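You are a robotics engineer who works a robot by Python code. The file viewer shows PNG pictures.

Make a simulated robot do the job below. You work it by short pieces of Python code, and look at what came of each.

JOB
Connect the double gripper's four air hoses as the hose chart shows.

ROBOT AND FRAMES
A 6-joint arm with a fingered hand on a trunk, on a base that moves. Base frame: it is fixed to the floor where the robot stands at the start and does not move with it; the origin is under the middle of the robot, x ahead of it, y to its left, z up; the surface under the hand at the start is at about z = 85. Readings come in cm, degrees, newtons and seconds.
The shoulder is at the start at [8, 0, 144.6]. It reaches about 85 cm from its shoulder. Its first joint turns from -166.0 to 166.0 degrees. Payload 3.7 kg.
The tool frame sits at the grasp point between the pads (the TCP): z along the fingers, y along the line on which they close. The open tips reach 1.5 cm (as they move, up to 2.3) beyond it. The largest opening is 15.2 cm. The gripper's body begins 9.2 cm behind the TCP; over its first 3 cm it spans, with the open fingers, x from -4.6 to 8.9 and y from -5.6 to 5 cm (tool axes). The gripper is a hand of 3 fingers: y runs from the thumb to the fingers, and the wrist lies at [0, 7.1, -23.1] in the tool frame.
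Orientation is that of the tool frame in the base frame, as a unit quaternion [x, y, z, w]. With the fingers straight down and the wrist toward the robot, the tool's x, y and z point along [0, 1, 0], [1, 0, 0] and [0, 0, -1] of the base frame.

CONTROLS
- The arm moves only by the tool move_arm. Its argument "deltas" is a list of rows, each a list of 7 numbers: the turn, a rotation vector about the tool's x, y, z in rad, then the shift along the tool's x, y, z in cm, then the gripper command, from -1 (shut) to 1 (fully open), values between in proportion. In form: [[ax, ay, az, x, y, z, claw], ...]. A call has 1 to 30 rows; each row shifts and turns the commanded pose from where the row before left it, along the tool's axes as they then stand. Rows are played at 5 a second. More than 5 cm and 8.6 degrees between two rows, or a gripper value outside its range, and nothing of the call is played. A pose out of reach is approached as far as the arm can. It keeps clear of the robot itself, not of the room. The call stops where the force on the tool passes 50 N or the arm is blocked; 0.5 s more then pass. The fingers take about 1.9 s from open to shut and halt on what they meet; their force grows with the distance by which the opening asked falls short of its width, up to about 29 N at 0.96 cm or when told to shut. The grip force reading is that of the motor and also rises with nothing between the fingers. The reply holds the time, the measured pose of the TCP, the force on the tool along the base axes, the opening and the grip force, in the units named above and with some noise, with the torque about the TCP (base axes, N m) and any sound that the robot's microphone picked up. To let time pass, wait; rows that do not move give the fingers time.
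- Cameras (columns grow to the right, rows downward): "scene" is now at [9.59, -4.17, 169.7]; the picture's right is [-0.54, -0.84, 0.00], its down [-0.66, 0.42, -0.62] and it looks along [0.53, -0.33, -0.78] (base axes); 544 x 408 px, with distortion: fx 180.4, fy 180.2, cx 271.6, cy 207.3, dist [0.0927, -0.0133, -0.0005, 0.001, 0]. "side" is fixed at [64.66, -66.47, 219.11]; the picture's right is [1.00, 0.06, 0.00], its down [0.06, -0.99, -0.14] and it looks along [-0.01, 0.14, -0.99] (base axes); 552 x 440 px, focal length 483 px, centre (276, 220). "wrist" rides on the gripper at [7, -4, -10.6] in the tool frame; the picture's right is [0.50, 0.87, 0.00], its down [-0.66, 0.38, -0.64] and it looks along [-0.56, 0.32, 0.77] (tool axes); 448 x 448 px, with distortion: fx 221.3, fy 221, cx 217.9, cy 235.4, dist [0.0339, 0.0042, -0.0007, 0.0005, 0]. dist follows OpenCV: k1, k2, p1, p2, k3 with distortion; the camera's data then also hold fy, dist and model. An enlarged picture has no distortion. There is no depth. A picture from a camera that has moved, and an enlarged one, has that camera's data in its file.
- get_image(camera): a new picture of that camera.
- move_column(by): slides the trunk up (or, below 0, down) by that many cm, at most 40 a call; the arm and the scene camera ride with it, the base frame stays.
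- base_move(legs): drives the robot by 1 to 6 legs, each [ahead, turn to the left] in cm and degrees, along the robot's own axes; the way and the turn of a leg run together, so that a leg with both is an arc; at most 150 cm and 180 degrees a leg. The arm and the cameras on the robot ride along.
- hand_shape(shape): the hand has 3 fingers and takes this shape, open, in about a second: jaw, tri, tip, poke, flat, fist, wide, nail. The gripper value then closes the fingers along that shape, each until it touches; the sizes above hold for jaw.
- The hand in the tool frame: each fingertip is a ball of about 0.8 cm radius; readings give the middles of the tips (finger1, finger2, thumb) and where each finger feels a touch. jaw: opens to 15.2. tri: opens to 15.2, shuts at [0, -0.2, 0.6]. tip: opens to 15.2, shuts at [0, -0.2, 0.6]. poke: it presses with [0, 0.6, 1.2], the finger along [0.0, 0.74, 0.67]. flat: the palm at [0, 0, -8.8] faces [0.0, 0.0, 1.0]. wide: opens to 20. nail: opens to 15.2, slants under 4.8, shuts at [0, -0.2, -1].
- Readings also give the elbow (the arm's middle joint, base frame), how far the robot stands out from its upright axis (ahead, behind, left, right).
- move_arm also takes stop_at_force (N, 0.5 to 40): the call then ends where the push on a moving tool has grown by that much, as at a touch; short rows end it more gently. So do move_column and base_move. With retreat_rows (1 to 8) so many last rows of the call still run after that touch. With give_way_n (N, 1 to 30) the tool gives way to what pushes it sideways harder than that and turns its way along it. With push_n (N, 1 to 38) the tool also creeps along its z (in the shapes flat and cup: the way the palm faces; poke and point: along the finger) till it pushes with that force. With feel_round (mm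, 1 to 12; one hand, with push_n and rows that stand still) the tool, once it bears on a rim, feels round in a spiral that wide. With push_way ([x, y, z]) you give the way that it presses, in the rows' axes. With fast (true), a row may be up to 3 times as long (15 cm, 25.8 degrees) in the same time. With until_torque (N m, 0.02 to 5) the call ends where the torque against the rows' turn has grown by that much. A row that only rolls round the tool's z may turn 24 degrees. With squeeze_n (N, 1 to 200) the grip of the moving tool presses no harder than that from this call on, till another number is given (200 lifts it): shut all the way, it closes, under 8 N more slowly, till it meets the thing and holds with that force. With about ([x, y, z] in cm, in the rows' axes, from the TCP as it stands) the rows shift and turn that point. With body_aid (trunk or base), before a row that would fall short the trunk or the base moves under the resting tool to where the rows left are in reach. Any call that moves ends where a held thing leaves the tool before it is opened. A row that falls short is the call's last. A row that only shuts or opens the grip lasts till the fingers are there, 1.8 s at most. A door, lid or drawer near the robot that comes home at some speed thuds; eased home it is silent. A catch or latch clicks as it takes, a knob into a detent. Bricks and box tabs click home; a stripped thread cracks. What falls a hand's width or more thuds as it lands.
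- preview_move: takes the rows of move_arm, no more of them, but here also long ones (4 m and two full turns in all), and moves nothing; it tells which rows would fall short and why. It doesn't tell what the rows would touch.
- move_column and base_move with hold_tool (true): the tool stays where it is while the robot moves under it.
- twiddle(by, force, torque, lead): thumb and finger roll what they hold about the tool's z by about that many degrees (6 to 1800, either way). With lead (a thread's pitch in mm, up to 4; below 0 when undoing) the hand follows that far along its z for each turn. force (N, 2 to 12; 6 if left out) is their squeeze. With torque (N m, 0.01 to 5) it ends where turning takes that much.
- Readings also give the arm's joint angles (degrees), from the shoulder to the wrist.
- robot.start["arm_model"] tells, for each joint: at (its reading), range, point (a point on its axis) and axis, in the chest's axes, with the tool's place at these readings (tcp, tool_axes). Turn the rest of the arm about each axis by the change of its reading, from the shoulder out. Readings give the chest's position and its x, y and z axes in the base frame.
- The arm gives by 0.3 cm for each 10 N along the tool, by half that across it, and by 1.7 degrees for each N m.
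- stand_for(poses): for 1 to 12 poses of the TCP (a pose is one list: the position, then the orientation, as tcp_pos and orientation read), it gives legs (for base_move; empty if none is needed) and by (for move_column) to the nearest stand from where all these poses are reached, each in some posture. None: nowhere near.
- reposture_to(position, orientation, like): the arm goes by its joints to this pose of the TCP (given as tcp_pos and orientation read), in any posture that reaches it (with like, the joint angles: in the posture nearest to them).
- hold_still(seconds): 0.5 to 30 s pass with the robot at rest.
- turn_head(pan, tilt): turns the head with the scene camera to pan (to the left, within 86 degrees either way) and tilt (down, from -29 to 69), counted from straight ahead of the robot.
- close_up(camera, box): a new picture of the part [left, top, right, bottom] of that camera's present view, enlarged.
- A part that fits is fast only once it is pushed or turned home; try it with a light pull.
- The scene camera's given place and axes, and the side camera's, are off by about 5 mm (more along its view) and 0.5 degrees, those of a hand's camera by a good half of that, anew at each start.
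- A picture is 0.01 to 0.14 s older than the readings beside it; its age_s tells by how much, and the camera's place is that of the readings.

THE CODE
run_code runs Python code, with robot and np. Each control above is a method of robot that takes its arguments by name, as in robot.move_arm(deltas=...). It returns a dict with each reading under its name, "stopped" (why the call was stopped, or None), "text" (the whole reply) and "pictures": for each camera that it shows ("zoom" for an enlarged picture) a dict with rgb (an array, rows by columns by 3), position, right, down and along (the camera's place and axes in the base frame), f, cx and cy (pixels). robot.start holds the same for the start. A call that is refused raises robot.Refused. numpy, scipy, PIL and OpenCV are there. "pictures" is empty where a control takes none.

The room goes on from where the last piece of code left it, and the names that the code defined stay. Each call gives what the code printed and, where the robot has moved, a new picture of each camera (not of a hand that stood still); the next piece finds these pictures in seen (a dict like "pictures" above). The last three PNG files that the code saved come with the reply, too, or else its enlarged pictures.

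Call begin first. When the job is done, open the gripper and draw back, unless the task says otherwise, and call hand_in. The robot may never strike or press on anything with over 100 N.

Request:
begin()

```text
The code runs in /workdir/runs/start0.
clock: 0.0
tcp_pos: [53.95, 0.18, 92.28]
orientation: [0.707, 0.707, 0.001, 0.0]
force: [-1.0, 0.8, 0.0]
moment: [0.02, 0.01, -0.01]
opening: 15.19
grip_force: 0.0
shape: jaw
fingertips: [[7.26, 4.19, 0.61], [-7.31, 4.18, 0.55], [0.09, -8.45, 0.59]]
joint angles: [-0.2, 50.3, 0.0, 24.9, 0.1, -115.2, 0.2]
elbow: [36.26, 0.03, 125.01]
trunk travel left (down, up): [-80.6, 3.4]
robot x, y, heading: [0.25, 0.25, -0.0]
stands out: [66.0, 26.8, 30.4, 30.4]
chest position: [-0.02, 0.01, 144.67]
chest axes: [[1.0, 0.0, 0.0], [0.0, 1.0, 0.0], [0.0, 0.0, 1.0]]
head pan, tilt: [-32.4, 51.3]
at 0 s; pictures: scene, wrist, side
```

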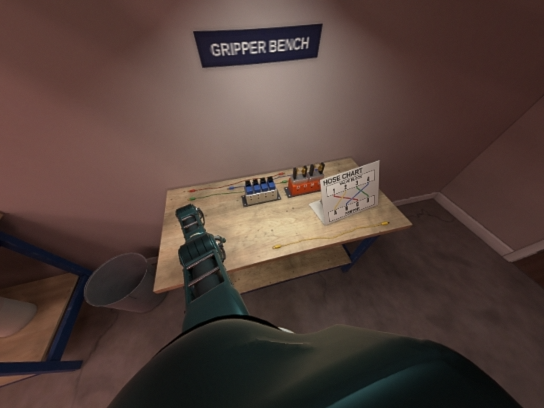

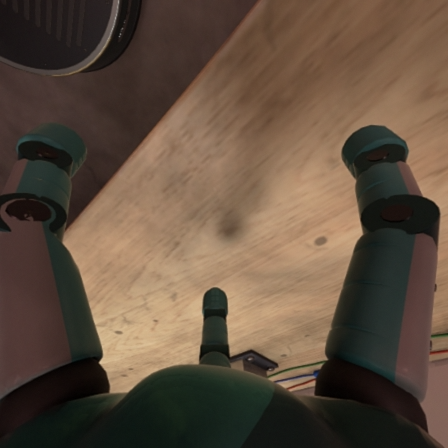

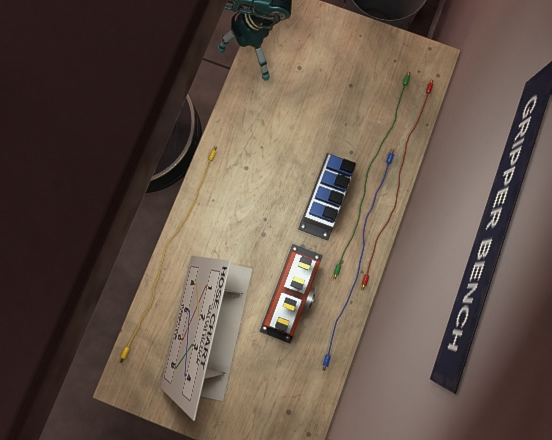

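```python
print(robot.start.keys())
print(robot.start["arm_model"])
for k,v in robot.start['pictures'].items():
    print(k,{a:b for a,b in v.items() if a!='rgb'})
from PIL import Image
def save(p,name):
    Image.fromarray(p['rgb']).save(name)
r=robot.close_up(camera='scene',box=[305,150,395,230]); save(r['pictures']['zoom'],'a.png')
print(r['text'])
r=robot.close_up(camera='scene',box=[235,150,335,215]); save(r['pictures']['zoom'],'b.png')
r=robot.close_up(camera='side',box=[230,140,400,360]); save(r['pictures']['zoom'],'c.png')
```

```text
dict_keys(['stopped', 'text', 'clock', 'tcp_pos', 'orientation', 'force', 'moment', 'opening', 'grip_force', 'shape', 'fingertips', 'joint angles', 'elbow', 'trunk travel left (down, up)', 'robot x, y, heading', 'stands out', 'chest position', 'chest axes', 'head pan, tilt', 'pictures', 'arm_model'])
{'at': [-0.21, 50.25, 0.0, 24.91, 0.15, -115.17, 0.22], 'range': [[-164.0, 164.0], [-66.0, 124.0], [0.0, 0.0], [2.0, 147.0], [-164.0, 164.0], [-115.0, 55.0], [-172.0, 172.0]], 'point': [[7.99, 0.0, 9.83], [7.99, 0.0, 0.01], [15.87, 0.03, -6.54], [36.48, 0.1, -19.12], [43.68, 0.13, -24.65], [60.88, 0.19, -29.21], [56.38, 0.19, -34.57]], 'axis': [[0.0, 0.0, -1.0], [0.0036, -1.0, 0.0], [0.0, 0.0, 0.0], [0.0036, -1.0, 0.0], [0.9667, 0.0035, -0.256], [0.0029, -1.0, -0.0025], [-0.6427, 0.0, -0.7661]], 'slides': [False, False, False, False, False, False, False], 'tcp': [53.81, 0.19, -52.26], 'tool_axes': [[0.0, 1.0, -0.0001], [1.0, 0.0, 0.0001], [0.0001, -0.0001, -1.0]]}
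scene {'position': array([  9.59,  -4.17, 169.7 ]), 'right': array([-0.5353, -0.8447,  0.    ]), 'down': array([-0.6594,  0.4179, -0.6249]), 'along': array([ 0.5278, -0.3345, -0.7807]), 'f': 180.4, 'cx': 271.6, 'cy': 207.3, 'fy': 180.2, 'dist': array([ 0.0927, -0.0133, -0.0005,  0.001 ,  0.    ]), 'model': 'radial', 'age_s': 0.03}
wrist {'position': array([ 49.79,   7.09, 102.97]), 'right': array([8.658e-01, 5.003e-01, 7.000e-04]), 'down': array([ 0.3826, -0.6633,  0.6432]), 'along': array([ 0.3222, -0.5567, -0.7657]), 'f': 221.3, 'cx': 217.9, 'cy': 235.4, 'fy': 221.0, 'dist': array([ 0.0339,  0.0042, -0.0007,  0.0005,  0.    ]), 'model': 'radial', 'age_s': 0.056}
side {'position': array([ 64.66, -66.47, 219.11]), 'right': array([0.9983, 0.0579, 0.    ]), 'down': array([ 0.0573, -0.9884, -0.1405]), 'along': array([-0.0081,  0.1403, -0.9901]), 'f': 483.1, 'cx': 276.0, 'cy': 220.0, 'age_s': 0.041}
5.17 times; it has an f, cx and cy of its own
at 0 s; pictures: a.png, b.png, c.png
```

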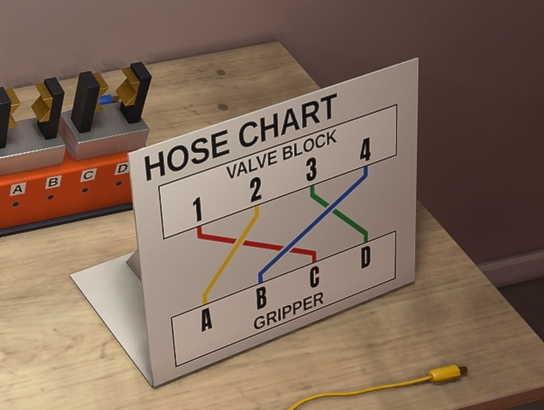

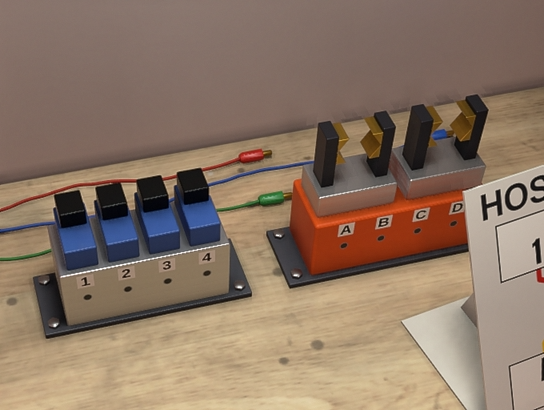

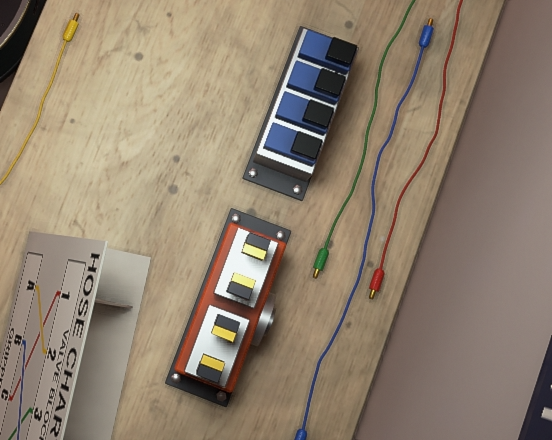

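```python
import cv2
from scipy.spatial.transform import Rotation as Rot
np.set_printoptions(precision=3,suppress=True,linewidth=150)
def ray(p,u,v):
    fx=p['f']; fy=p.get('fy',fx)
    if 'dist' in p and p['dist'] is not None:
        K=np.array([[fx,0,p['cx']],[0,fy,p['cy']],[0,0,1]])
        x,y=cv2.undistortPoints(np.array([[[u,v]]],float),K,np.array(p['dist'],float))[0,0]
    else:
        x=(u-p['cx'])/fx; y=(v-p['cy'])/fy
    d=np.array(p['along'])+x*np.array(p['right'])+y*np.array(p['down'])
    return np.array(p['position'],float),d/np.linalg.norm(d)
def onz(p,u,v,z):
    o,d=ray(p,u,v); return o+d*(z-o[2])/d[2]
def proj(p,P):
    q=np.array(P,float)-p['position']
    c=np.array([q@p['right'],q@p['down'],q@p['along']])
    fx=p['f']; fy=p.get('fy',fx)
    if 'dist' in p and p['dist'] is not None:
        K=np.array([[fx,0,p['cx']],[0,fy,p['cy']],[0,0,1]])
        return cv2.projectPoints(c[None],np.zeros(3),np.zeros(3),K,np.array(p['dist'],float))[0][0,0]
    return np.array([p['cx']+fx*c[0]/c[2],p['cy']+fy*c[1]/c[2]])
def tri(rays):
    A=np.zeros((3,3));b=np.zeros(3)
    for o,d in rays:
        M=np.eye(3)-np.outer(d,d);A+=M;b+=M@o
    P=np.linalg.solve(A,b)
    return P,[np.linalg.norm(np.cross(P-o,d)) for o,d in rays]
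def zoom(cam,box,name=None):
    r=robot.close_up(camera=cam,box=[float(b) for b in box]); p=r['pictures']['zoom']
    if name: save(p,name)
    return p
S=robot.start['pictures']['side']
for n,(u,v) in dict(y1=(213,153),y2=(124,355),g1=(407,78),g2=(337,270),b1=(390,158),b2=(327,360),r1=(430,87),r2=(365,282),c1=(460,49),c2=(94,397),c3=(328,438),e=(228,55)).items():
    print(n,onz(S,u,v,85.5))
z1=zoom('side',[290,140,375,245],'a.png')
z2=zoom('side',[250,235,335,350],'b.png')
z3=zoom('side',[385,60,445,110],'c.png')
print({a:b for a,b in z3.items() if a!='rgb'})
```

```text
y1 [ 44.53  -29.327  85.5  ]
y2 [ 24.917 -86.475  85.5  ]
g1 [99.268 -3.59  85.5  ]
g2 [ 81.136 -60.444  85.5  ]
b1 [ 94.915 -27.873  85.5  ]
b2 [ 79.422 -84.619  85.5  ]
r1 [105.997  -5.962  85.5  ]
r2 [ 88.936 -63.274  85.5  ]
c1 [114.651   6.306  85.5  ]
c2 [ 18.07  -97.724  85.5  ]
c3 [  80.54  -104.452   85.5  ]
e [46.669  0.487 85.5  ]
{'position': array([ 64.66, -66.47, 219.11]), 'right': array([0.998, 0.058, 0.   ]), 'down': array([ 0.057, -0.988, -0.141]), 'along': array([-0.008,  0.14 , -0.99 ]), 'f': 4251.5, 'cx': -947.2, 'cy': 1408.0, 'age_s': 0.041}
at 0 s; pictures: a.png, b.png, c.png
```

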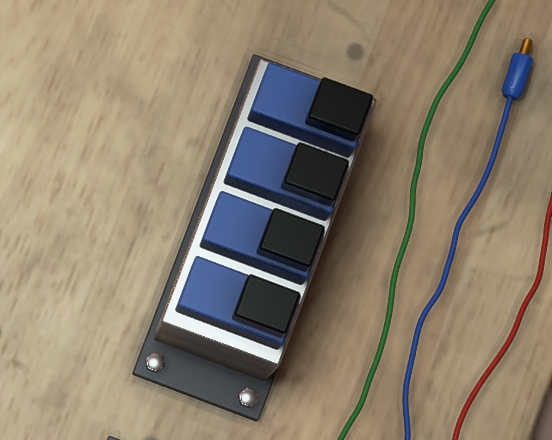

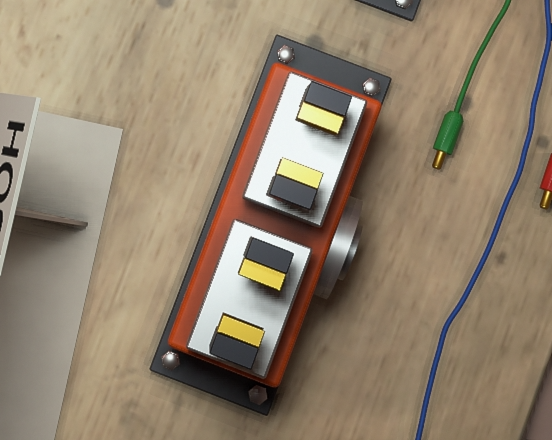

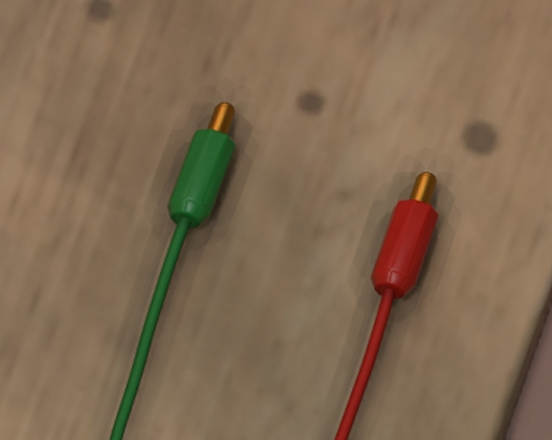

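```python
import time
def big(p,name,s=2):
    im=Image.fromarray(p['rgb']); im.resize((im.width*s,im.height*s),Image.LANCZOS).save(name)
SC0=robot.start['pictures']['scene']
zs=zoom('scene',[235,165,295,215],'a.png')
zg=zoom('scene',[280,155,340,205],'b.png')
zt=zoom('scene',[130,140,430,340],'c.png')
```

```text
at 0 s; pictures: a.png, b.png, c.png
```

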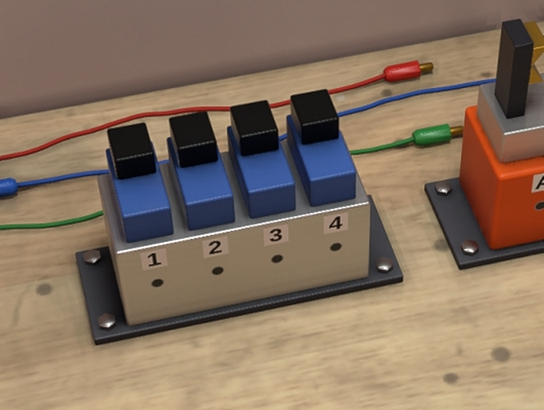

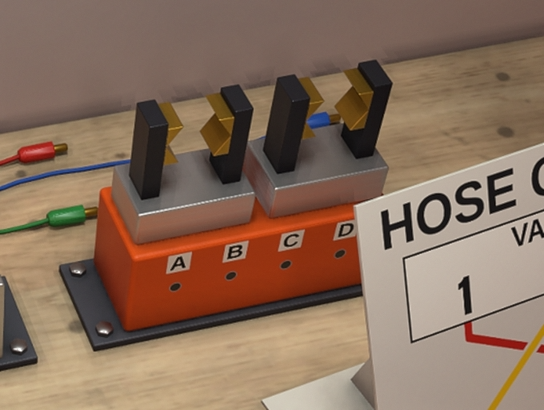

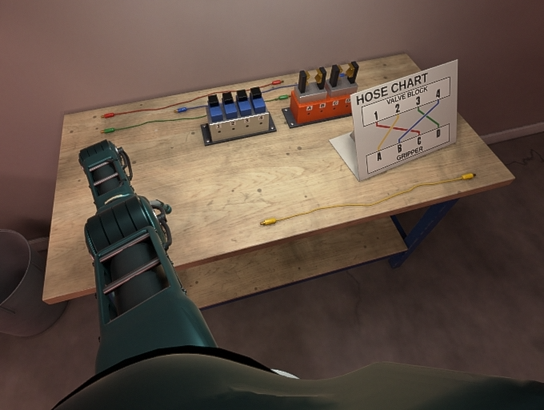

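```python
# bolts
pairs={'valve bolt FR':((zs,384,264),(z1,154,362)),
'grip bolt FL':((zs,470,246),(z2,285,54)),
'grip bolt BL':((zs,443,188),(z2,370,86)),
'valve plate FR':((zs,402,275),(z1,133,373)),
'grip plate FL':((zs,459,262),(z2,276,35)),
'table FR':((zt,514,179),(S,94,397)),
'table BL':((zt,64,114),(S,460,49)),
'chart topL':((zt,352,95),(S,226,261)),
'chart topR':((zt,458,59),(S,194,420)),
'chart botL':((zt,359,181),(S,191,256)),
'chart botR':((zt,456,143),(S,162,386)),
'chart footL':((zt,328,138),(S,252,266)),
'yel1':((zt,270,221),(S,213,153)),
'yel2':((zt,466,177),(S,124,355)),
'valve topFR':((zs,369,202),(z1,160,322)),
'black1 FL':((zs,110,152),(z1,320,77)),
'grip finger1 top':((zg,150,107),(z2,326,98)),
}
th=np.radians(-17.3); U=np.array([np.cos(th),np.sin(th),0]); V=np.array([-np.sin(th),np.cos(th),0]); Z=np.array([0,0,1.])
B=np.array([U,V,Z]).T
for k,v in pairs.items():
    P,e=tri([ray(*a) for a in v]); print(k,P,'bench',B.T@P,np.round(e,2))
```

```text
valve bolt FR [ 71.399 -48.724  84.742] bench [ 82.658 -25.288  84.742] [0.09 0.09]
grip bolt FL [ 69.306 -55.279  84.9  ] bench [ 82.609 -32.169  84.9  ] [0.05 0.05]
grip bolt BL [ 75.612 -57.214  84.818] bench [ 89.205 -32.141  84.818] [0.08 0.08]
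valve plate FR [ 70.049 -49.494  84.294] bench [ 81.599 -26.424  84.294] [0.09 0.09]
grip plate FL [ 68.632 -53.856  84.511] bench [ 81.542 -31.01   84.511] [0.11 0.11]
table FR [ 16.995 -98.392  83.451] bench [ 45.486 -88.887  83.451] [0.38 0.38]
table BL [115.579   7.743  83.553] bench [108.047  41.763  83.553] [0.36 0.36]
chart topL [ 52.916 -60.765 107.606] bench [ 68.592 -42.28  107.606] [0.15 0.15]
chart topR [ 48.084 -96.225 107.828] bench [ 74.524 -77.573 107.828] [0.29 0.29]
chart botL [ 40.526 -58.812  84.222] bench [ 56.182 -44.1    84.222] [0.08 0.08]
chart botR [ 35.115 -94.412  84.285] bench [ 61.602 -79.698  84.285] [0.52 0.52]
chart footL [ 57.637 -60.759  85.466] bench [ 73.098 -40.87   85.466] [0.09 0.09]
yel1 [ 44.098 -29.287  84.393] bench [ 50.812 -14.848  84.393] [0.38 0.38]
yel2 [ 24.605 -86.626  84.169] bench [ 49.252 -75.39   84.169] [0.09 0.09]
valve topFR [ 71.302 -47.133  92.477] bench [ 82.092 -23.797  92.477] [0.15 0.15]
black1 FL [ 80.307 -31.843  97.873] bench [86.144 -6.521 97.873] [0.49 0.49]
grip finger1 top [ 71.503 -59.287 103.062] bench [ 85.899 -35.341 103.062] [0.21 0.21]
at 0 s; pictures: none, as the robot has not moved
```

```python
def onU(p,u,v,Uv):
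    o,d=ray(p,u,v); return o+d*(Uv-o@U)/(d@U)
tb=lambda P:B.T@np.array(P,float)
fb=lambda P:B@np.array(P,float)
for n,(u,v) in zip('1234',[(157,283),(217,270),(277,259),(336,246)]): print(n,tb(onU(zs,u,v,82.1)))
for n,(u,v) in zip('ABCD',[(175,287),(231,276),(286,265),(339,254)]): print(n,tb(onU(zg,u,v,82.1)))
print('valve front bottom', tb(onU(zs,130,324,82.1)),tb(onU(zs,367,277,82.1)),'top',tb(onU(zs,116,252,82.1)))
print('grip front bottom', tb(onU(zg,128,331,82.1)),'top',tb(onU(zg,135,260,82.1)))
for n,(u,v) in dict(y1=(213,153),y2=(124,355),g1=(407,78),g2=(337,270),b1=(390,158),b2=(327,360),r1=(430,87),r2=(365,282)).items():
    print(n,tb(onz(S,u,v,84.5)))
AM=robot.start['arm_model']
at=np.array(AM['at']);pts=np.array(AM['point']);axs=np.array(AM['axis']);rng=np.array(AM['range'])
def fk(q,full=False):
    R=np.eye(3);t=np.zeros(3);J=[]
    for i in range(7):
        J.append((R@pts[i]+t,R@axs[i]))
        if i==2: continue
        Ri=Rot.from_rotvec(axs[i]/np.linalg.norm(axs[i])*np.radians(q[i]-at[i])).as_matrix()
        t=t+R@(pts[i]-Ri@pts[i]); R=R@Ri
    p=R@np.array(AM['tcp'])+t; Rt=R@np.array(AM['tool_axes']).T
    return (p,Rt,J) if full else (p,Rt)
print(fk(at))
r=robot.turn_head(pan=-10,tilt=69); print(r['text']); print(r['pictures'].keys())
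```

```text
1 [82.1   -7.704 88.412]
2 [ 82.1   -12.173  88.526]
3 [ 82.1   -16.69   88.423]
4 [ 82.1   -21.197  88.56 ]
A [ 82.1  -37.31  88.52]
B [ 82.1   -41.84   88.503]
C [ 82.1   -46.344  88.509]
D [ 82.1   -50.73   88.561]
valve front bottom [82.1   -5.304 84.485] [ 82.1   -23.682  84.353] top [82.1   -5.144 92.485]
grip front bottom [ 82.1   -33.925  84.556] top [ 82.1   -33.743  92.308]
y1 [ 51.01  -14.537  84.5  ]
y2 [ 49.266 -75.384  84.5  ]
g1 [95.952 26.618 84.5  ]
g2 [ 95.544 -33.502  84.5  ]
b1 [99.04   1.957 84.5  ]
b2 [101.139 -57.269  84.5  ]
r1 [103.136  26.353  84.5  ]
r2 [103.895 -33.887  84.5  ]
(array([ 53.81,   0.19, -52.26]), array([[ 0.,  1.,  0.],
       [ 1.,  0., -0.],
       [-0.,  0., -1.]]))
clock: 1.3
tcp_pos: [53.95, 0.17, 92.28]
orientation: [0.707, 0.707, 0.001, 0.0]
force: [0.5, 0.4, 0.7]
moment: [0.0, 0.0, -0.04]
opening: 15.19
grip_force: 0.0
shape: jaw
fingertips: [[7.26, 4.19, 0.61], [-7.31, 4.18, 0.55], [0.09, -8.45, 0.59]]
joint angles: [-0.2, 50.3, 0.0, 24.9, 0.1, -115.2, 0.2]
elbow: [36.26, 0.03, 125.01]
trunk travel left (down, up): [-80.6, 3.4]
robot x, y, heading: [0.25, 0.25, -0.0]
stands out: [66.0, 26.8, 30.4, 30.4]
chest position: [-0.02, 0.0, 144.67]
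chest axes: [[1.0, 0.0, -0.0001], [0.0, 1.0, 0.0001], [0.0001, -0.0001, 1.0]]
head pan, tilt: [-10.0, 68.8]
dict_keys([])
at 1 s; pictures: scene, wrist, side
```

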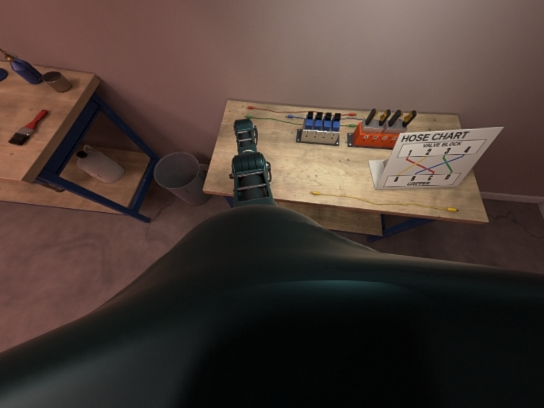

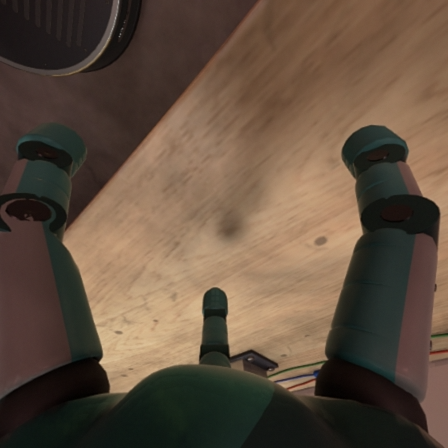

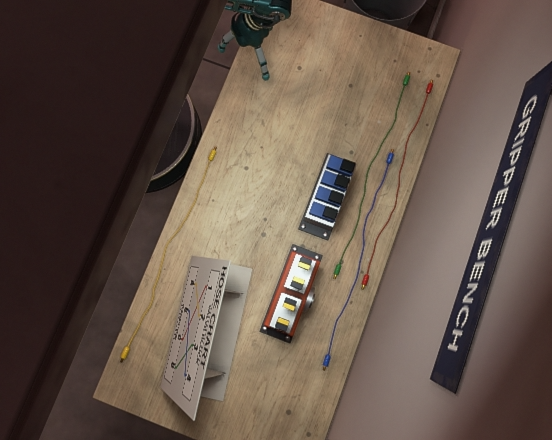

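```python
SC1=seen['scene']
def img(cam): return robot.get_image(camera=cam)['pictures'][cam]
robot.turn_head(pan=-45,tilt=-15); p=img('scene'); big(p,'a.png')
robot.turn_head(pan=-85,tilt=55); SC2=img('scene'); big(SC2,'b.png')
robot.turn_head(pan=60,tilt=55); SC3=img('scene'); big(SC3,'c.png')
```

```text
at 8 s; pictures: scene, wrist, side, a.png, b.png, c.png
```

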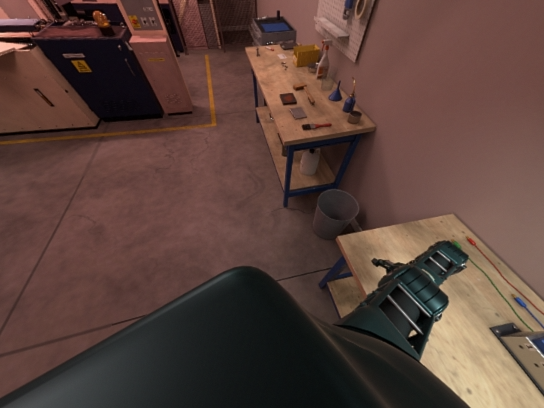

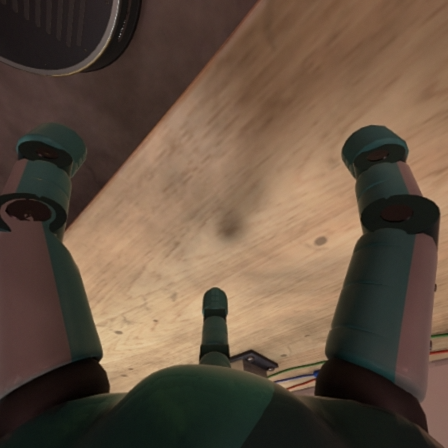

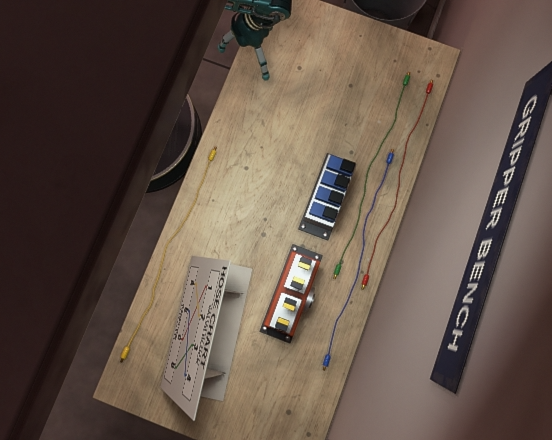

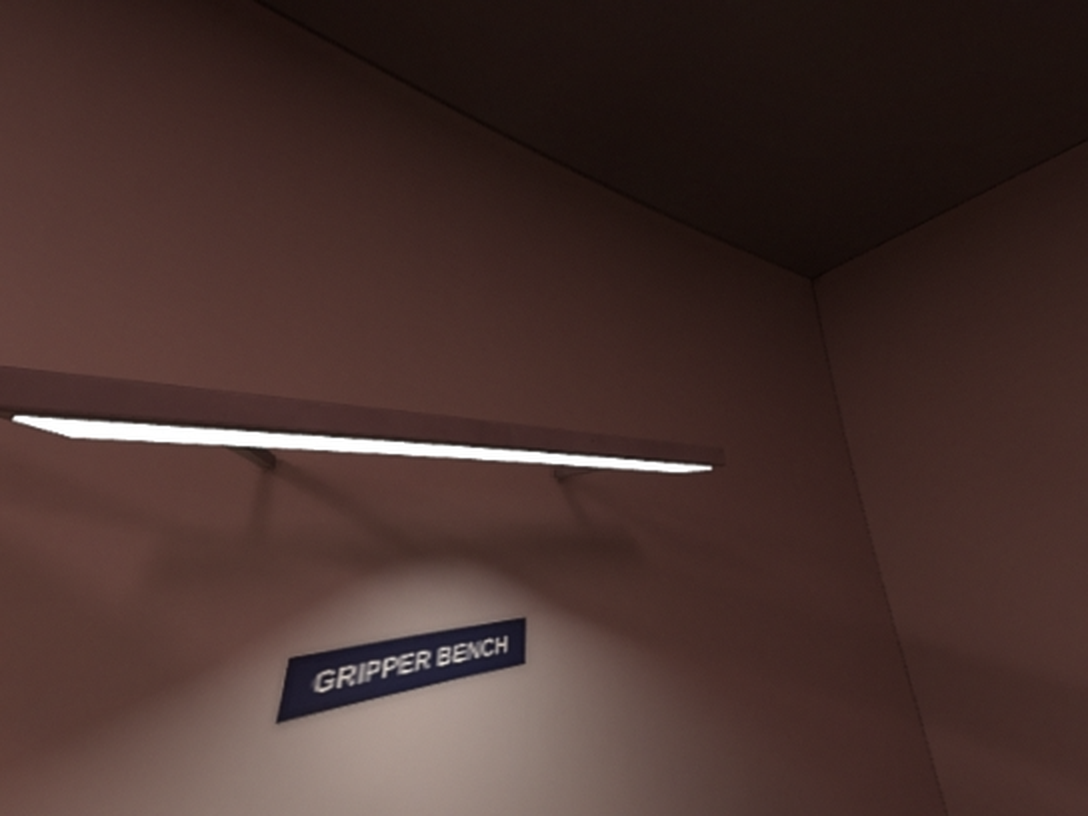

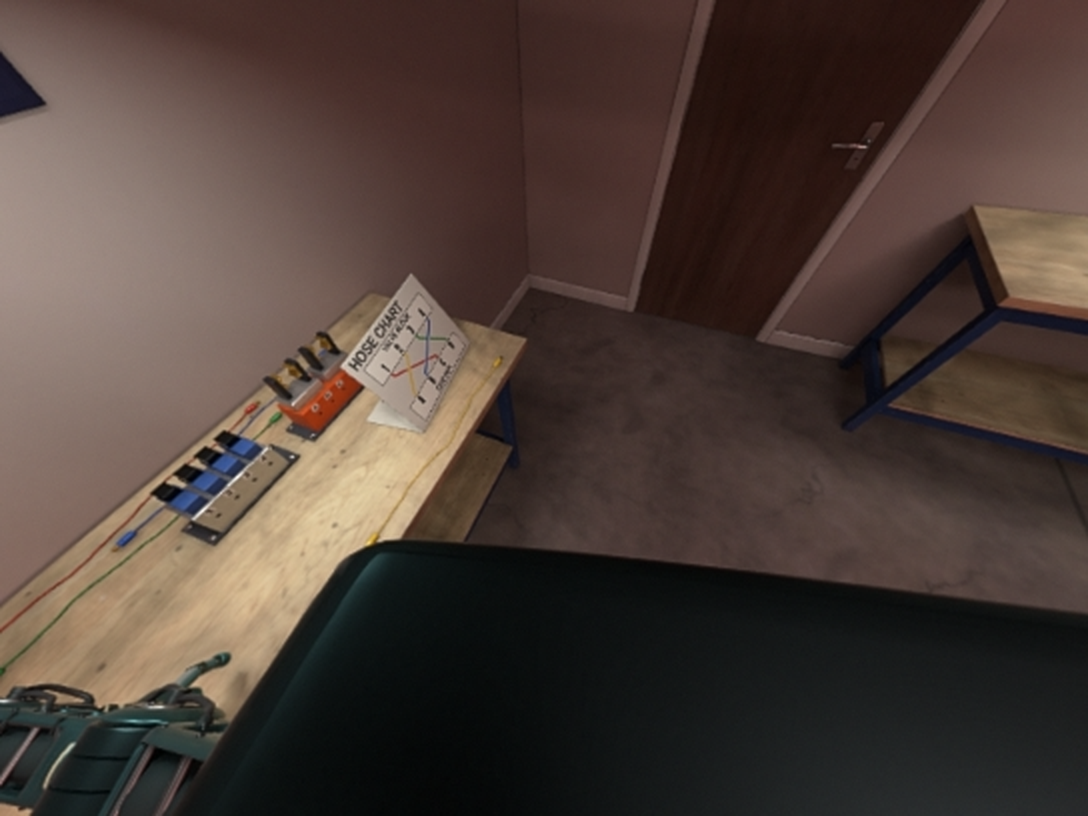

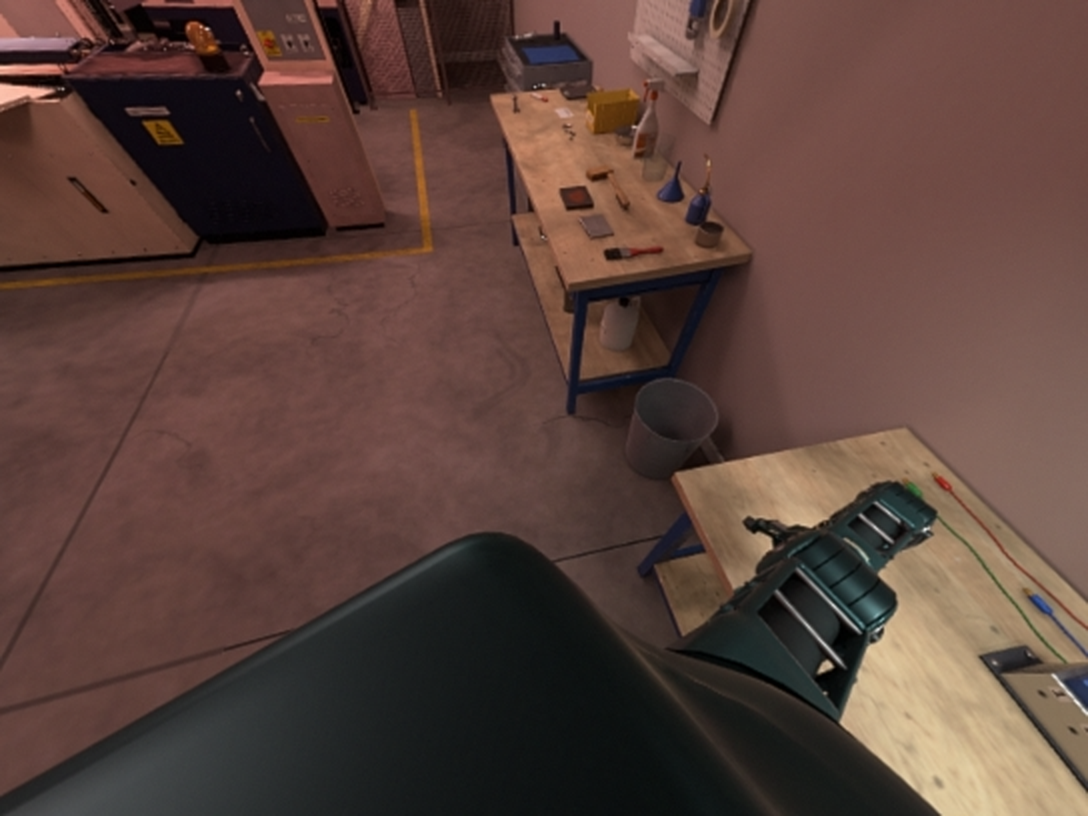

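```python
print(tb(onz(SC3,322,287,0)),tb(onz(SC2,257,234,0)), tb(onz(SC3,337,237,84)))
from scipy.optimize import least_squares
idx=[0,1,3,4,5,6]
def ik(p,R,q0=None,n=12):
    sols=[]
    starts=[np.array(q0,float)] if q0 is not None else [np.random.uniform(rng[:,0],rng[:,1]) for _ in range(n)]
    for s in starts:
        def f(x):
            q=np.zeros(7);q[idx]=x
            pp,RR=fk(q)
            return np.r_[pp-p,20*Rot.from_matrix(RR@R.T).as_rotvec()]
        x0=np.clip(s[idx],rng[idx,0]+1e-3,rng[idx,1]-1e-3)
        o=least_squares(f,x0,bounds=(rng[idx,0],rng[idx,1]),max_nfev=60,x_scale=30)
        q=np.zeros(7);q[idx]=o.x
        e=np.linalg.norm(o.fun)
        if q0 is not None: return q,e
        if e<0.1 and not any(np.abs(q-s2).max()<2 for s2 in sols): sols.append(q)
    return sols
# tool orientation in bench frame from heading of plug tip (deg, 0=+U, 90=+V)
def Rb(psi,roll=0,pitch=0):
    a=np.radians(psi); x=-np.array([np.cos(a),np.sin(a),0]); z=np.array([0,0,-1.]); y=np.cross(z,x)
    R=np.array([x,y,z]).T
    return R@Rot.from_euler('xy',[roll,pitch],degrees=True).as_matrix()
t0=time.time()
chest=np.array([19,-22,135.])
for n,P,psi in [('p1',(79,-7.7,88.5),0),('pD',(79,-50.8,88.5),0),('y1',(51,-14.5,84.7),90),('y2',(49,-75,84.7),-90)]:
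    print(n,ik(np.array(P)-chest,Rb(psi),n=6))
print(time.time()-t0)
```

```text
[54.446 32.741  0.   ] [ 51.949 -78.834   0.   ] [46.2   41.014 84.   ]
p1 []
pD []
y1 [array([ -23.897,  -17.826,    0.   ,  129.288,  -15.671,  -74.552, -156.983])]
y2 []
7.630368232727051
at 8 s; pictures: none, as the robot has not moved
```

```python
axn=np.array([a/np.linalg.norm(a) if np.linalg.norm(a)>0 else a for a in axs])
Ks=[np.array([[0,-a[2],a[1]],[a[2],0,-a[0]],[-a[1],a[0],0]]) for a in axn]
TCP0=np.array(AM['tcp']);RT0=Rot.from_matrix(np.array(AM['tool_axes']).T).as_matrix()
def fk(q,full=False):
    R=np.eye(3);t=np.zeros(3);J=[]
    for i in range(7):
        J.append((R@pts[i]+t,R@axn[i]))
        if i==2: continue
        a=np.radians(q[i]-at[i]);K=Ks[i]
        Ri=np.eye(3)+np.sin(a)*K+(1-np.cos(a))*K@K
        t=t+R@(pts[i]-Ri@pts[i]); R=R@Ri
    p=R@TCP0+t; Rt=R@RT0
    return (p,Rt,J) if full else (p,Rt)
def rv(R): return cv2.Rodrigues(np.ascontiguousarray(R))[0].ravel()
def ik1(p,R,q0,it=60):
    q=np.array(q0,float)
    for k in range(it):
        pp,RR,J=fk(q,True)
        e=np.r_[p-pp,20*rv(R@RR.T)]
        if np.linalg.norm(e)<0.01: break
        A=np.array([np.r_[np.cross(J[i][1],pp-J[i][0]),20*J[i][1]] for i in idx]).T
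        d=np.degrees(A.T@np.linalg.solve(A@A.T+1.0*np.eye(6),e))
        d*=min(1,20/np.abs(d).max())
        q[idx]=np.clip(q[idx]+d,rng[idx,0],rng[idx,1])
    return q,np.linalg.norm(e)
last=robot.start
def upd(r):
    global last; last=r; return r
def pose():  # bench frame
    return tb(last['tcp_pos']), B.T@Rot.from_quat(last['orientation']).as_matrix()
def chest_b():
    return tb(last['chest position']), B.T@np.array(last['chest axes']).T
def brief(r=None):
    r=r or last; p,R=pose()
    print('t',r['clock'],'tcp',p,'psi %.1f'%np.degrees(np.arctan2(-R[1,0],-R[0,0])),'z',R[:,2],'F',tb(r['force']),'open',r['opening'],'grip',r['grip_force'],'q',r['joint angles'],'STOP' if r['stopped'] else '',r['stopped'] or '')
    known=('clock','tcp_pos','orientation','force:','moment','opening','grip_force','shape','fingertips','joint angles','elbow','trunk','robot x','stands','chest','head')
    for l in r['text'].split('\n'):
        if not l.startswith(known): print('   >',l)
G=1.0
def rows_to(p0,R0,p1,R1,g,step=2.5,astep=6):
    w=rv(R0.T@R1); n=int(max(1,np.ceil(np.linalg.norm(p1-p0)/step),np.ceil(np.degrees(np.linalg.norm(w))/astep)))
    rows=[];poses=[];R=R0.copy()
    for k in range(n):
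        rows.append(list(w/n)+list(R.T@(p1-p0)/n)+[g]); R=R@Rot.from_rotvec(w/n).as_matrix()
        poses.append((p0+(p1-p0)*(k+1)/n,R))
    return [[float(x) for x in r] for r in rows],poses
def simpath(poses,q=None,ch=None):
    c,Rc=ch or chest_b(); q=np.array(last['joint angles'] if q is None else q,float); out=[]
    for p,R in poses:
        q,e=ik1(Rc.T@(p-c),Rc.T@R,q); J=fk(q,True)[2]
        out.append((q,e,c+Rc@J[3][0],c+Rc@J[5][0]))
    return out
upd(robot.turn_head(pan=-25,tilt=50)); brief()
p0,R0=pose()
rows,poses=rows_to(p0,R0,np.array([48,16,104.]),Rb(0),1)
for o in simpath(poses): print(o[0],round(o[1],2),o[2])
print(robot.preview_move(deltas=rows)['text'])
```

```text
t 9.7 tcp [51.456 16.215 92.29 ] psi -72.7 z [ 0.001  0.002 -1.   ] F [-0.149  0.477 -0.2  ] open 15.19 grip 0.1 q [-0.2, 50.3, 0.0, 24.9, 0.1, -115.2, 0.2]  
[  -0.975   47.672    0.      32.421   -3.348 -115.      -5.269] 2.69 [ 33.815  11.03  124.284]
[  -1.839   45.172    0.      40.159   -7.218 -115.     -11.365] 5.3 [ 32.816  11.124 123.1  ]
[  -2.757   43.254    0.      46.677  -11.398 -115.     -18.033] 7.35 [ 31.98   11.274 122.219]
[  -3.724   41.667    0.      52.409  -15.831 -115.     -25.17 ] 8.91 [ 31.237  11.457 121.509]
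[  -4.714   40.299    0.      57.505  -20.415 -115.     -32.646] 10.01 [ 30.557  11.654 120.911]
[  -5.689   39.079    0.      62.069  -25.011 -115.     -40.312] 10.66 [ 29.925  11.844 120.39 ]
[  -6.613   37.956    0.      66.219  -29.47  -115.     -48.027] 10.91 [ 29.33   12.007 119.919]
[  -7.458   36.891    0.      70.081  -33.659 -115.     -55.676] 10.84 [ 28.764  12.133 119.482]
[  -8.215   35.861    0.      73.768  -37.472 -115.     -63.175] 10.51 [ 28.221  12.214 119.067]
[  -8.882   34.854    0.      77.362  -40.837 -115.     -70.472] 9.99 [ 27.698  12.254 118.67 ]
[  -9.468   33.871    0.      80.91   -43.706 -115.     -77.531] 9.33 [ 27.194  12.256 118.289]
[  -9.982   32.917    0.      84.43   -46.052 -115.     -84.339] 8.58 [ 26.711  12.229 117.928]
[ -10.433   32.005    0.      87.923  -47.868 -115.     -90.892] 7.77 [ 26.254  12.179 117.589]
would fall short: row 1, 2, 3, 4, 5, 6, 7, 8, 9, 10, 11, 12, 13 (row 1: joint 5 at its end (1 is at the shoulder); short by 0.8 cm and 4.0 degrees; no clear posture reaches the last pose from here; it does with the tool turned by [-9.0, -29.0, 0.0] degrees about the base axes; with body_aid the robot looks for a place from which the rows are in reach)
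fingertips at the last pose, as now bent (base frame): [[44.7, 7.2, 103.4], [58.7, 2.9, 103.4], [48.0, -7.0, 103.4]]
at 10 s; pictures: scene, wrist, side
```

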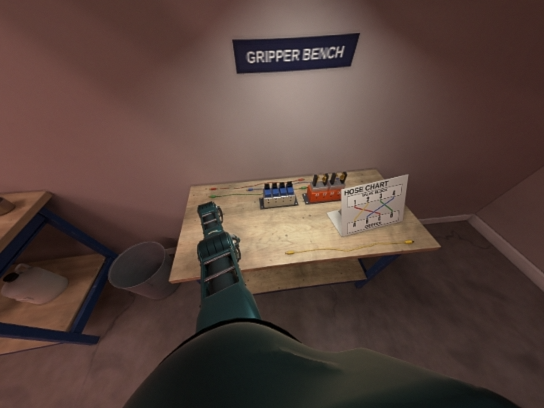

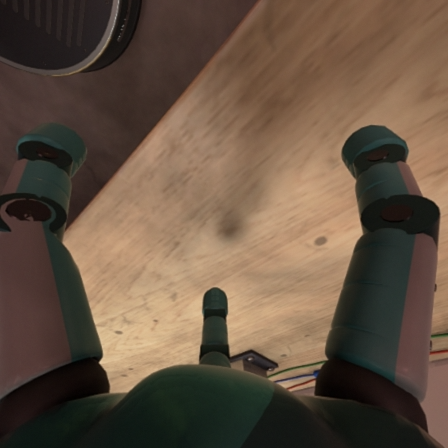

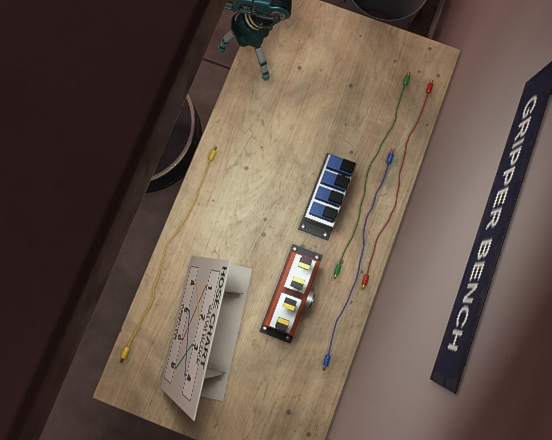

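```python
def solve(P,R,sh):  # sh: shoulder in bench frame, heading along U
    c=np.array(sh,float)-[8,0,0]; best=None
    for s in ([0,30,0,50,-50,-90,-90],[0,30,0,50,0,-60,-160],[0,40,0,30,0,-110,0]):
        q,e=ik1(np.array(P)-c,R,s,it=40)
        if best is None or e<best[1]: best=(q,e)
        if e<0.05: break
    q,e=best; J=fk(q,True)[2]
    return q,e,c+J[3][0],c+J[5][0]
for sh in [(31,-22,135),(31,-22,140),(31,-28,142),(31,-15,135),(31,-10,135)]:
    print('shoulder',sh)
    for n,P,R in [('p1',(79,-7.7,88.5),Rb(0)),('p4',(79,-21.2,88.5),Rb(0)),('pD',(79.5,-50.8,88.5),Rb(0)),('pDhi',(77,-50.8,100),Rb(0)),('pick',(65,5,84.7),Rb(90)),('pickhi',(65,5,100),Rb(90)),('y1',(51,-14.5,84.7),Rb(90)),('mid',(65,0,95),Rb(45)),('mid0',(65,-15,95),Rb(0))]:
        q,e,el,w=solve(P,R,sh); print('  ',n,q.round(0),round(e,2),el.round(0),w.round(0))
```

```text
shoulder (31, -22, 135)
   p1 [ -24.   44.    0.   51.  -38. -109.  -74.] 0.0 [ 55. -11. 113.] [ 79.  -1. 112.]
   p4 [  -9.   35.    0.   68.  -41. -106.  -92.] 0.01 [ 53. -18. 109.] [ 79. -14. 112.]
   pD [  24.   46.    0.   48.  -37.  -77. -111.] 0.01 [ 55. -33. 114.] [ 79. -44. 112.]
   pDhi [  25.   44.    0.   75.  -36.  -98. -128.] 0.0 [ 55. -33. 113.] [ 77. -44. 123.]
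   pick [ -45.   15.    0.   93.  -28.  -79. -137.] 0.0 [ 40. -13. 103.] [ 58.   5. 108.]
   pickhi [ -45.   26.    0.  112.  -28. -106. -151.] 0.01 [ 44.  -9. 106.] [ 58.   5. 123.]
   y1 [ -30.  -24.    0.  134.  -20.  -74. -150.] 0.0 [ 22. -27. 102.] [ 44. -14. 108.]
   mid [ -43.   23.    0.  104.  -46. -115. -117.] 0.76 [ 43. -11. 105.] [ 60.   5. 118.]
   mid0 [ -24.   20.    0.  111.  -56. -115. -106.] 10.32 [ 45. -16. 104.] [ 65.  -7. 119.]
shoulder (31, -22, 140)
   p1 [-24.  47.   0.  34. -36. -98. -66.] 0.0 [ 56. -11. 119.] [ 79.  -1. 112.]
   p4 [ -9.  35.   0.  58. -40. -98. -84.] 0.0 [ 53. -18. 114.] [ 79. -14. 112.]
   pD [  24.   50.    0.   27.  -40.  -65. -100.] 0.01 [ 57. -34. 121.] [ 79. -44. 112.]
   pDhi [  25.   41.    0.   70.  -36.  -91. -123.] 0.0 [ 54. -33. 117.] [ 77. -44. 123.]
   pick [ -45.   14.    0.   83.  -29.  -70. -132.] 0.0 [ 39. -14. 108.] [ 58.   5. 108.]
   pickhi [ -45.   21.    0.  108.  -27.  -97. -146.] 0.0 [ 42. -11. 109.] [ 58.   5. 123.]
   y1 [ -30.  -25.    0.  123.  -21.  -64. -146.] 0.0 [ 21. -28. 108.] [ 44. -14. 108.]
   mid [ -43.   20.    0.   98.  -43. -110. -110.] 0.0 [ 42. -12. 109.] [ 60.   5. 118.]
   mid0 [ -23.   16.    0.  105.  -48. -115.  -95.] 6.46 [ 43. -17. 108.] [ 65.  -8. 118.]
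shoulder (31, -28, 142)
   p1 [-30.  60.   0.   2. -33. -84. -50.] 2.18 [ 58. -13. 128.] [ 77.  -2. 113.]
   p4 [-16.  39.   0.  45. -38. -96. -74.] 0.0 [ 54. -21. 118.] [ 79. -14. 112.]
   pD [ 18.  43.   0.  38. -40. -71. -98.] 0.0 [ 56. -36. 119.] [ 80. -44. 112.]
   pDhi [  19.   36.    0.   76.  -38.  -95. -118.] 0.0 [ 53. -35. 117.] [ 77. -44. 123.]
   pick [ -51.   23.    0.   66.  -33.  -65. -121.] 0.0 [ 41. -15. 112.] [ 58.   5. 108.]
   pickhi [ -51.   26.    0.   94.  -30.  -92. -138.] 0.0 [ 43. -14. 113.] [ 58.   5. 123.]
   y1 [ -46.  -19.    0.  115.  -30.  -69. -130.] 0.01 [ 26. -34. 109.] [ 44. -14. 108.]
   mid [ -49.   26.    0.   83.  -42. -107. -100.] 0.0 [ 43. -14. 113.] [ 60.   5. 118.]
   mid0 [ -31.   19.    0.   96.  -45. -115.  -83.] 6.96 [ 43. -21. 111.] [ 65.  -8. 119.]
shoulder (31, -15, 135)
   p1 [ -17.   38.    0.   63.  -41. -109.  -84.] 0.0 [ 54.  -8. 110.] [ 79.  -1. 112.]
   p4 [  -1.   34.    0.   71.  -41. -102.  -99.] 0.0 [ 53. -15. 108.] [ 79. -14. 112.]
   pD [  31.   61.    0.   13.  -40.  -59. -104.] 0.24 [ 58. -31. 122.] [ 79. -44. 112.]
   pDhi [  32.   51.    0.   62.  -33.  -89. -128.] 0.0 [ 55. -30. 116.] [ 77. -44. 123.]
   pick [ -37.    7.    0.  104.  -23.  -78. -145.] 0.0 [ 37. -10. 102.] [ 58.   5. 108.]
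   pickhi [ -37.   20.    0.  123.  -24. -108. -158.] 0.0 [ 43.  -6. 104.] [ 58.   5. 123.]
   y1 [  -2.  -28.    0.  136.   -2.  -68. -172.] 2.17 [ 18. -16. 103.] [ 44. -14. 108.]
   mid [ -35.   17.    0.  114.  -44. -115. -126.] 0.0 [ 42.  -7. 103.] [ 60.   5. 118.]
   mid0 [ -12.   17.    0.  116.  -53. -115. -114.] 7.03 [ 44. -12. 103.] [ 65.  -8. 119.]
shoulder (31, -10, 135)
   p1 [ -11.   35.    0.   67.  -41. -107.  -90.] 0.0 [ 53.  -6. 109.] [ 79.  -1. 112.]
   p4 [   5.   34.    0.   70.  -40.  -98. -103.] 0.01 [ 53. -12. 109.] [ 79. -14. 112.]
   pD [  35.   57.    0.   26.  -35.  -60. -114.] 2.72 [ 56. -27. 119.] [ 77. -42. 112.]
   pDhi [  36.   58.    0.   46.  -32.  -80. -127.] 0.0 [ 56. -28. 120.] [ 77. -44. 123.]
   pick [ -29.    3.    0.  109.  -19.  -77. -152.] 0.0 [ 36.  -7. 101.] [ 58.   5. 108.]
   pickhi [ -29.   17.    0.  129.  -19. -109. -163.] 0.0 [ 43.  -4. 103.] [ 58.   5. 123.]
   y1 [ 19. -27.   0. 135.  13. -70. 161.] 0.0 [ 19.  -6. 103.] [ 44. -14. 108.]
   mid [ -27.   13.    0.  120.  -42. -113. -131.] 0.0 [ 41.  -5. 103.] [ 60.   5. 118.]
   mid0 [  -4.   16.    0.  117.  -50. -115. -119.] 4.44 [ 43.  -9. 103.] [ 65.  -8. 118.]
at 10 s; pictures: none, as the robot has not moved
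```

```python
def jpath(q1,g,q0=None,step=3.5,astep=7):
    q0=np.array(last['joint angles'] if q0 is None else q0,float); q1=np.array(q1,float)
    c,Rc=chest_b()
    for n in range(1,200):
        P=[fk(q0+(q1-q0)*k/n) for k in range(n+1)]
        if all(np.linalg.norm(P[k+1][0]-P[k][0])<step and np.degrees(np.linalg.norm(rv(P[k][1].T@P[k+1][1])))<astep for k in range(n)): break
    rows=[[float(x) for x in np.r_[rv(P[k][1].T@P[k+1][1]),P[k][1].T@(P[k+1][0]-P[k][0]),g]] for k in range(n)]
    return rows,[(c+Rc@p,Rc@R) for p,R in P[1:]]
def play(rows,**kw):
    for i in range(0,len(rows),30):
        r=upd(robot.move_arm(deltas=rows[i:i+30],**kw))
        if r['stopped']: break
    return r
rows,poses=jpath([0,45,0,55,0,-100,0],1)
print([p.round(0) for p,R in poses])
print(robot.preview_move(deltas=rows)['text'])
play(rows);brief();print(poses[-1])
rows,poses=jpath([0,35,0,75,-30,-95,-90],1)
print([p.round(0) for p,R in poses])
print(robot.preview_move(deltas=rows)['text'])
```

```text
[array([54., 17., 93.]), array([57., 18., 94.]), array([60., 19., 96.]), array([63., 20., 97.]), array([65., 20., 99.]), array([ 67.,  21., 102.])]
every row is in reach
fingertips at the last pose, as now bent (base frame): [[74.0, 7.3, 104.0], [74.0, -7.3, 104.0], [64.3, 0.0, 95.9]]
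t 11.4 tcp [ 67.271  21.057 101.61 ] psi -72.6 z [ 0.614  0.192 -0.766] F [ 0.554 -0.77   0.1  ] open 15.19 grip 0.0 q [0.0, 45.2, 0.0, 54.4, -0.1, -99.7, 0.0]  
   > joints allow a turn about the tool's z of: [170.0, -170.0]
(array([ 67.187,  20.93 , 101.91 ]), array([[-0.297,  0.731,  0.614],
       [ 0.955,  0.228,  0.191],
       [-0.   ,  0.643, -0.766]]))
[array([ 67.,  21., 102.]), array([ 67.,  21., 102.]), array([ 67.,  21., 102.]), array([ 67.,  21., 102.]), array([ 66.,  21., 102.]), array([ 66.,  21., 102.]), array([ 65.,  21., 102.]), array([ 65.,  20., 102.]), array([ 64.,  20., 102.]), array([ 63.,  19., 102.]), array([ 63.,  19., 102.]), array([ 62.,  18., 101.]), array([ 61.,  17., 101.]), array([ 61.,  16., 101.])]
every row is in reach
fingertips at the last pose, as now bent (base frame): [[55.6, 1.7, 99.4], [69.7, 1.1, 103.4], [62.7, -11.0, 99.1]]
at 11 s; pictures: scene, wrist, side
```

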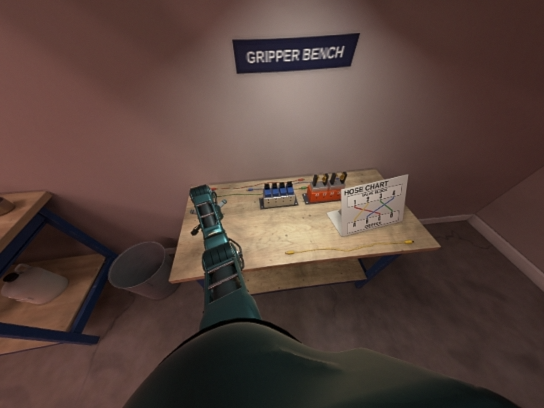

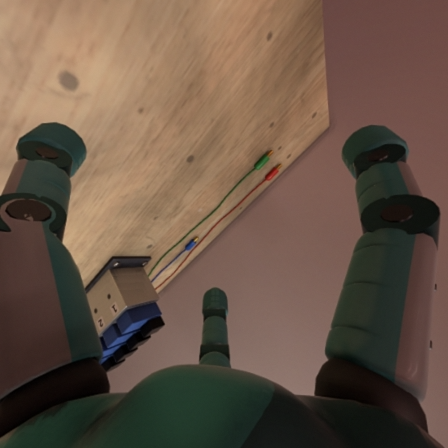

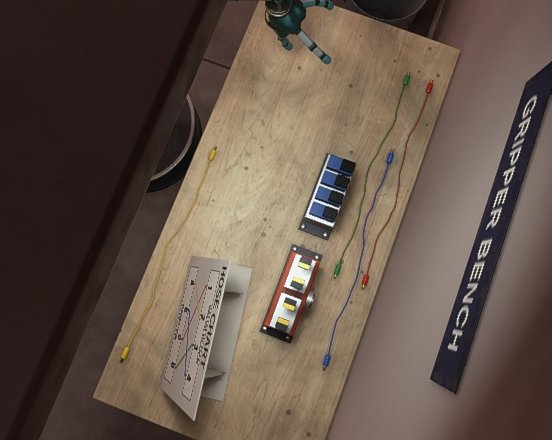

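```python
c,Rc=chest_b()
Rh=np.array([[0,1,0],[0,0,1],[1,0,0]],float).T   # x=+V, y=up, z=+U
q,e=ik1(Rc.T@(np.array([70,-5,135.])-c),Rc.T@Rh,[10,40,0,70,0,-40,0]); print(q,e)
rows,poses=jpath(q,1)
print([p.round(0) for p,R in poses])
play(rows);brief()
def zoom_at(cam,P,half,name=None):
    p=img(cam); u,v=proj(p,fb(P)); H,W=p['rgb'].shape[:2]; hw=half*W/H
    u=np.clip(u,hw,W-hw); v=np.clip(v,half,H-half)
    return zoom(cam,[u-hw,v-half,u+hw,v+half],name)
def grip(g,n=2,**kw): return upd(robot.move_arm(deltas=[[0,0,0,0,0,0,g]]*n,**kw))
ims=[]
for sh in ['jaw','tip','nail']:
    upd(robot.hand_shape(shape=sh))
    grip(-0.8,3); print(sh,last['opening'],last['fingertips'])
    ims.append((zoom_at('side',[64,-5,135],60)['rgb'],img('wrist')['rgb']))
Image.fromarray(np.hstack([a for a,b in ims])).save('a.png')
Image.fromarray(np.hstack([b for a,b in ims])).save('b.png')
```

```text
[  27.923   39.794    0.     111.867    8.312 -102.048   -5.139] 0.00024398011292485003
[array([ 69.,  19., 104.]), array([ 70.,  18., 107.]), array([ 72.,  16., 109.]), array([ 73.,  14., 112.]), array([ 73.,  12., 114.]), array([ 74.,   9., 117.]), array([ 74.,   7., 119.]), array([ 74.,   5., 122.]), array([ 74.,   3., 125.]), array([ 73.,   1., 127.]), array([ 72.,  -1., 130.]), array([ 71.,  -3., 133.]), array([ 70.,  -5., 135.])]
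t 14.6 tcp [ 69.915  -4.848 134.86 ] psi -89.9 z [1.    0.001 0.002] F [0.263 0.501 0.3  ] open 15.19 grip 0.0 q [28.0, 39.4, 0.0, 112.3, 8.5, -101.9, -5.2]  
   > joints allow a turn about the tool's z of: [180.0, -160.0]
jaw 1.47 [[1.17, 0.66, 0.62], [-1.16, 0.68, 0.61], [-0.06, -1.51, 0.53]]
tip 1.63 [[1.35, 0.71, 0.52], [-1.23, 0.81, 0.63], [-0.05, -1.56, 0.63]]
nail 1.6 [[1.42, 0.81, -1.07], [-1.44, 0.83, -0.98], [0.01, -1.59, -1.02]]
at 27 s; pictures: scene, wrist, side, a.png, b.png
```

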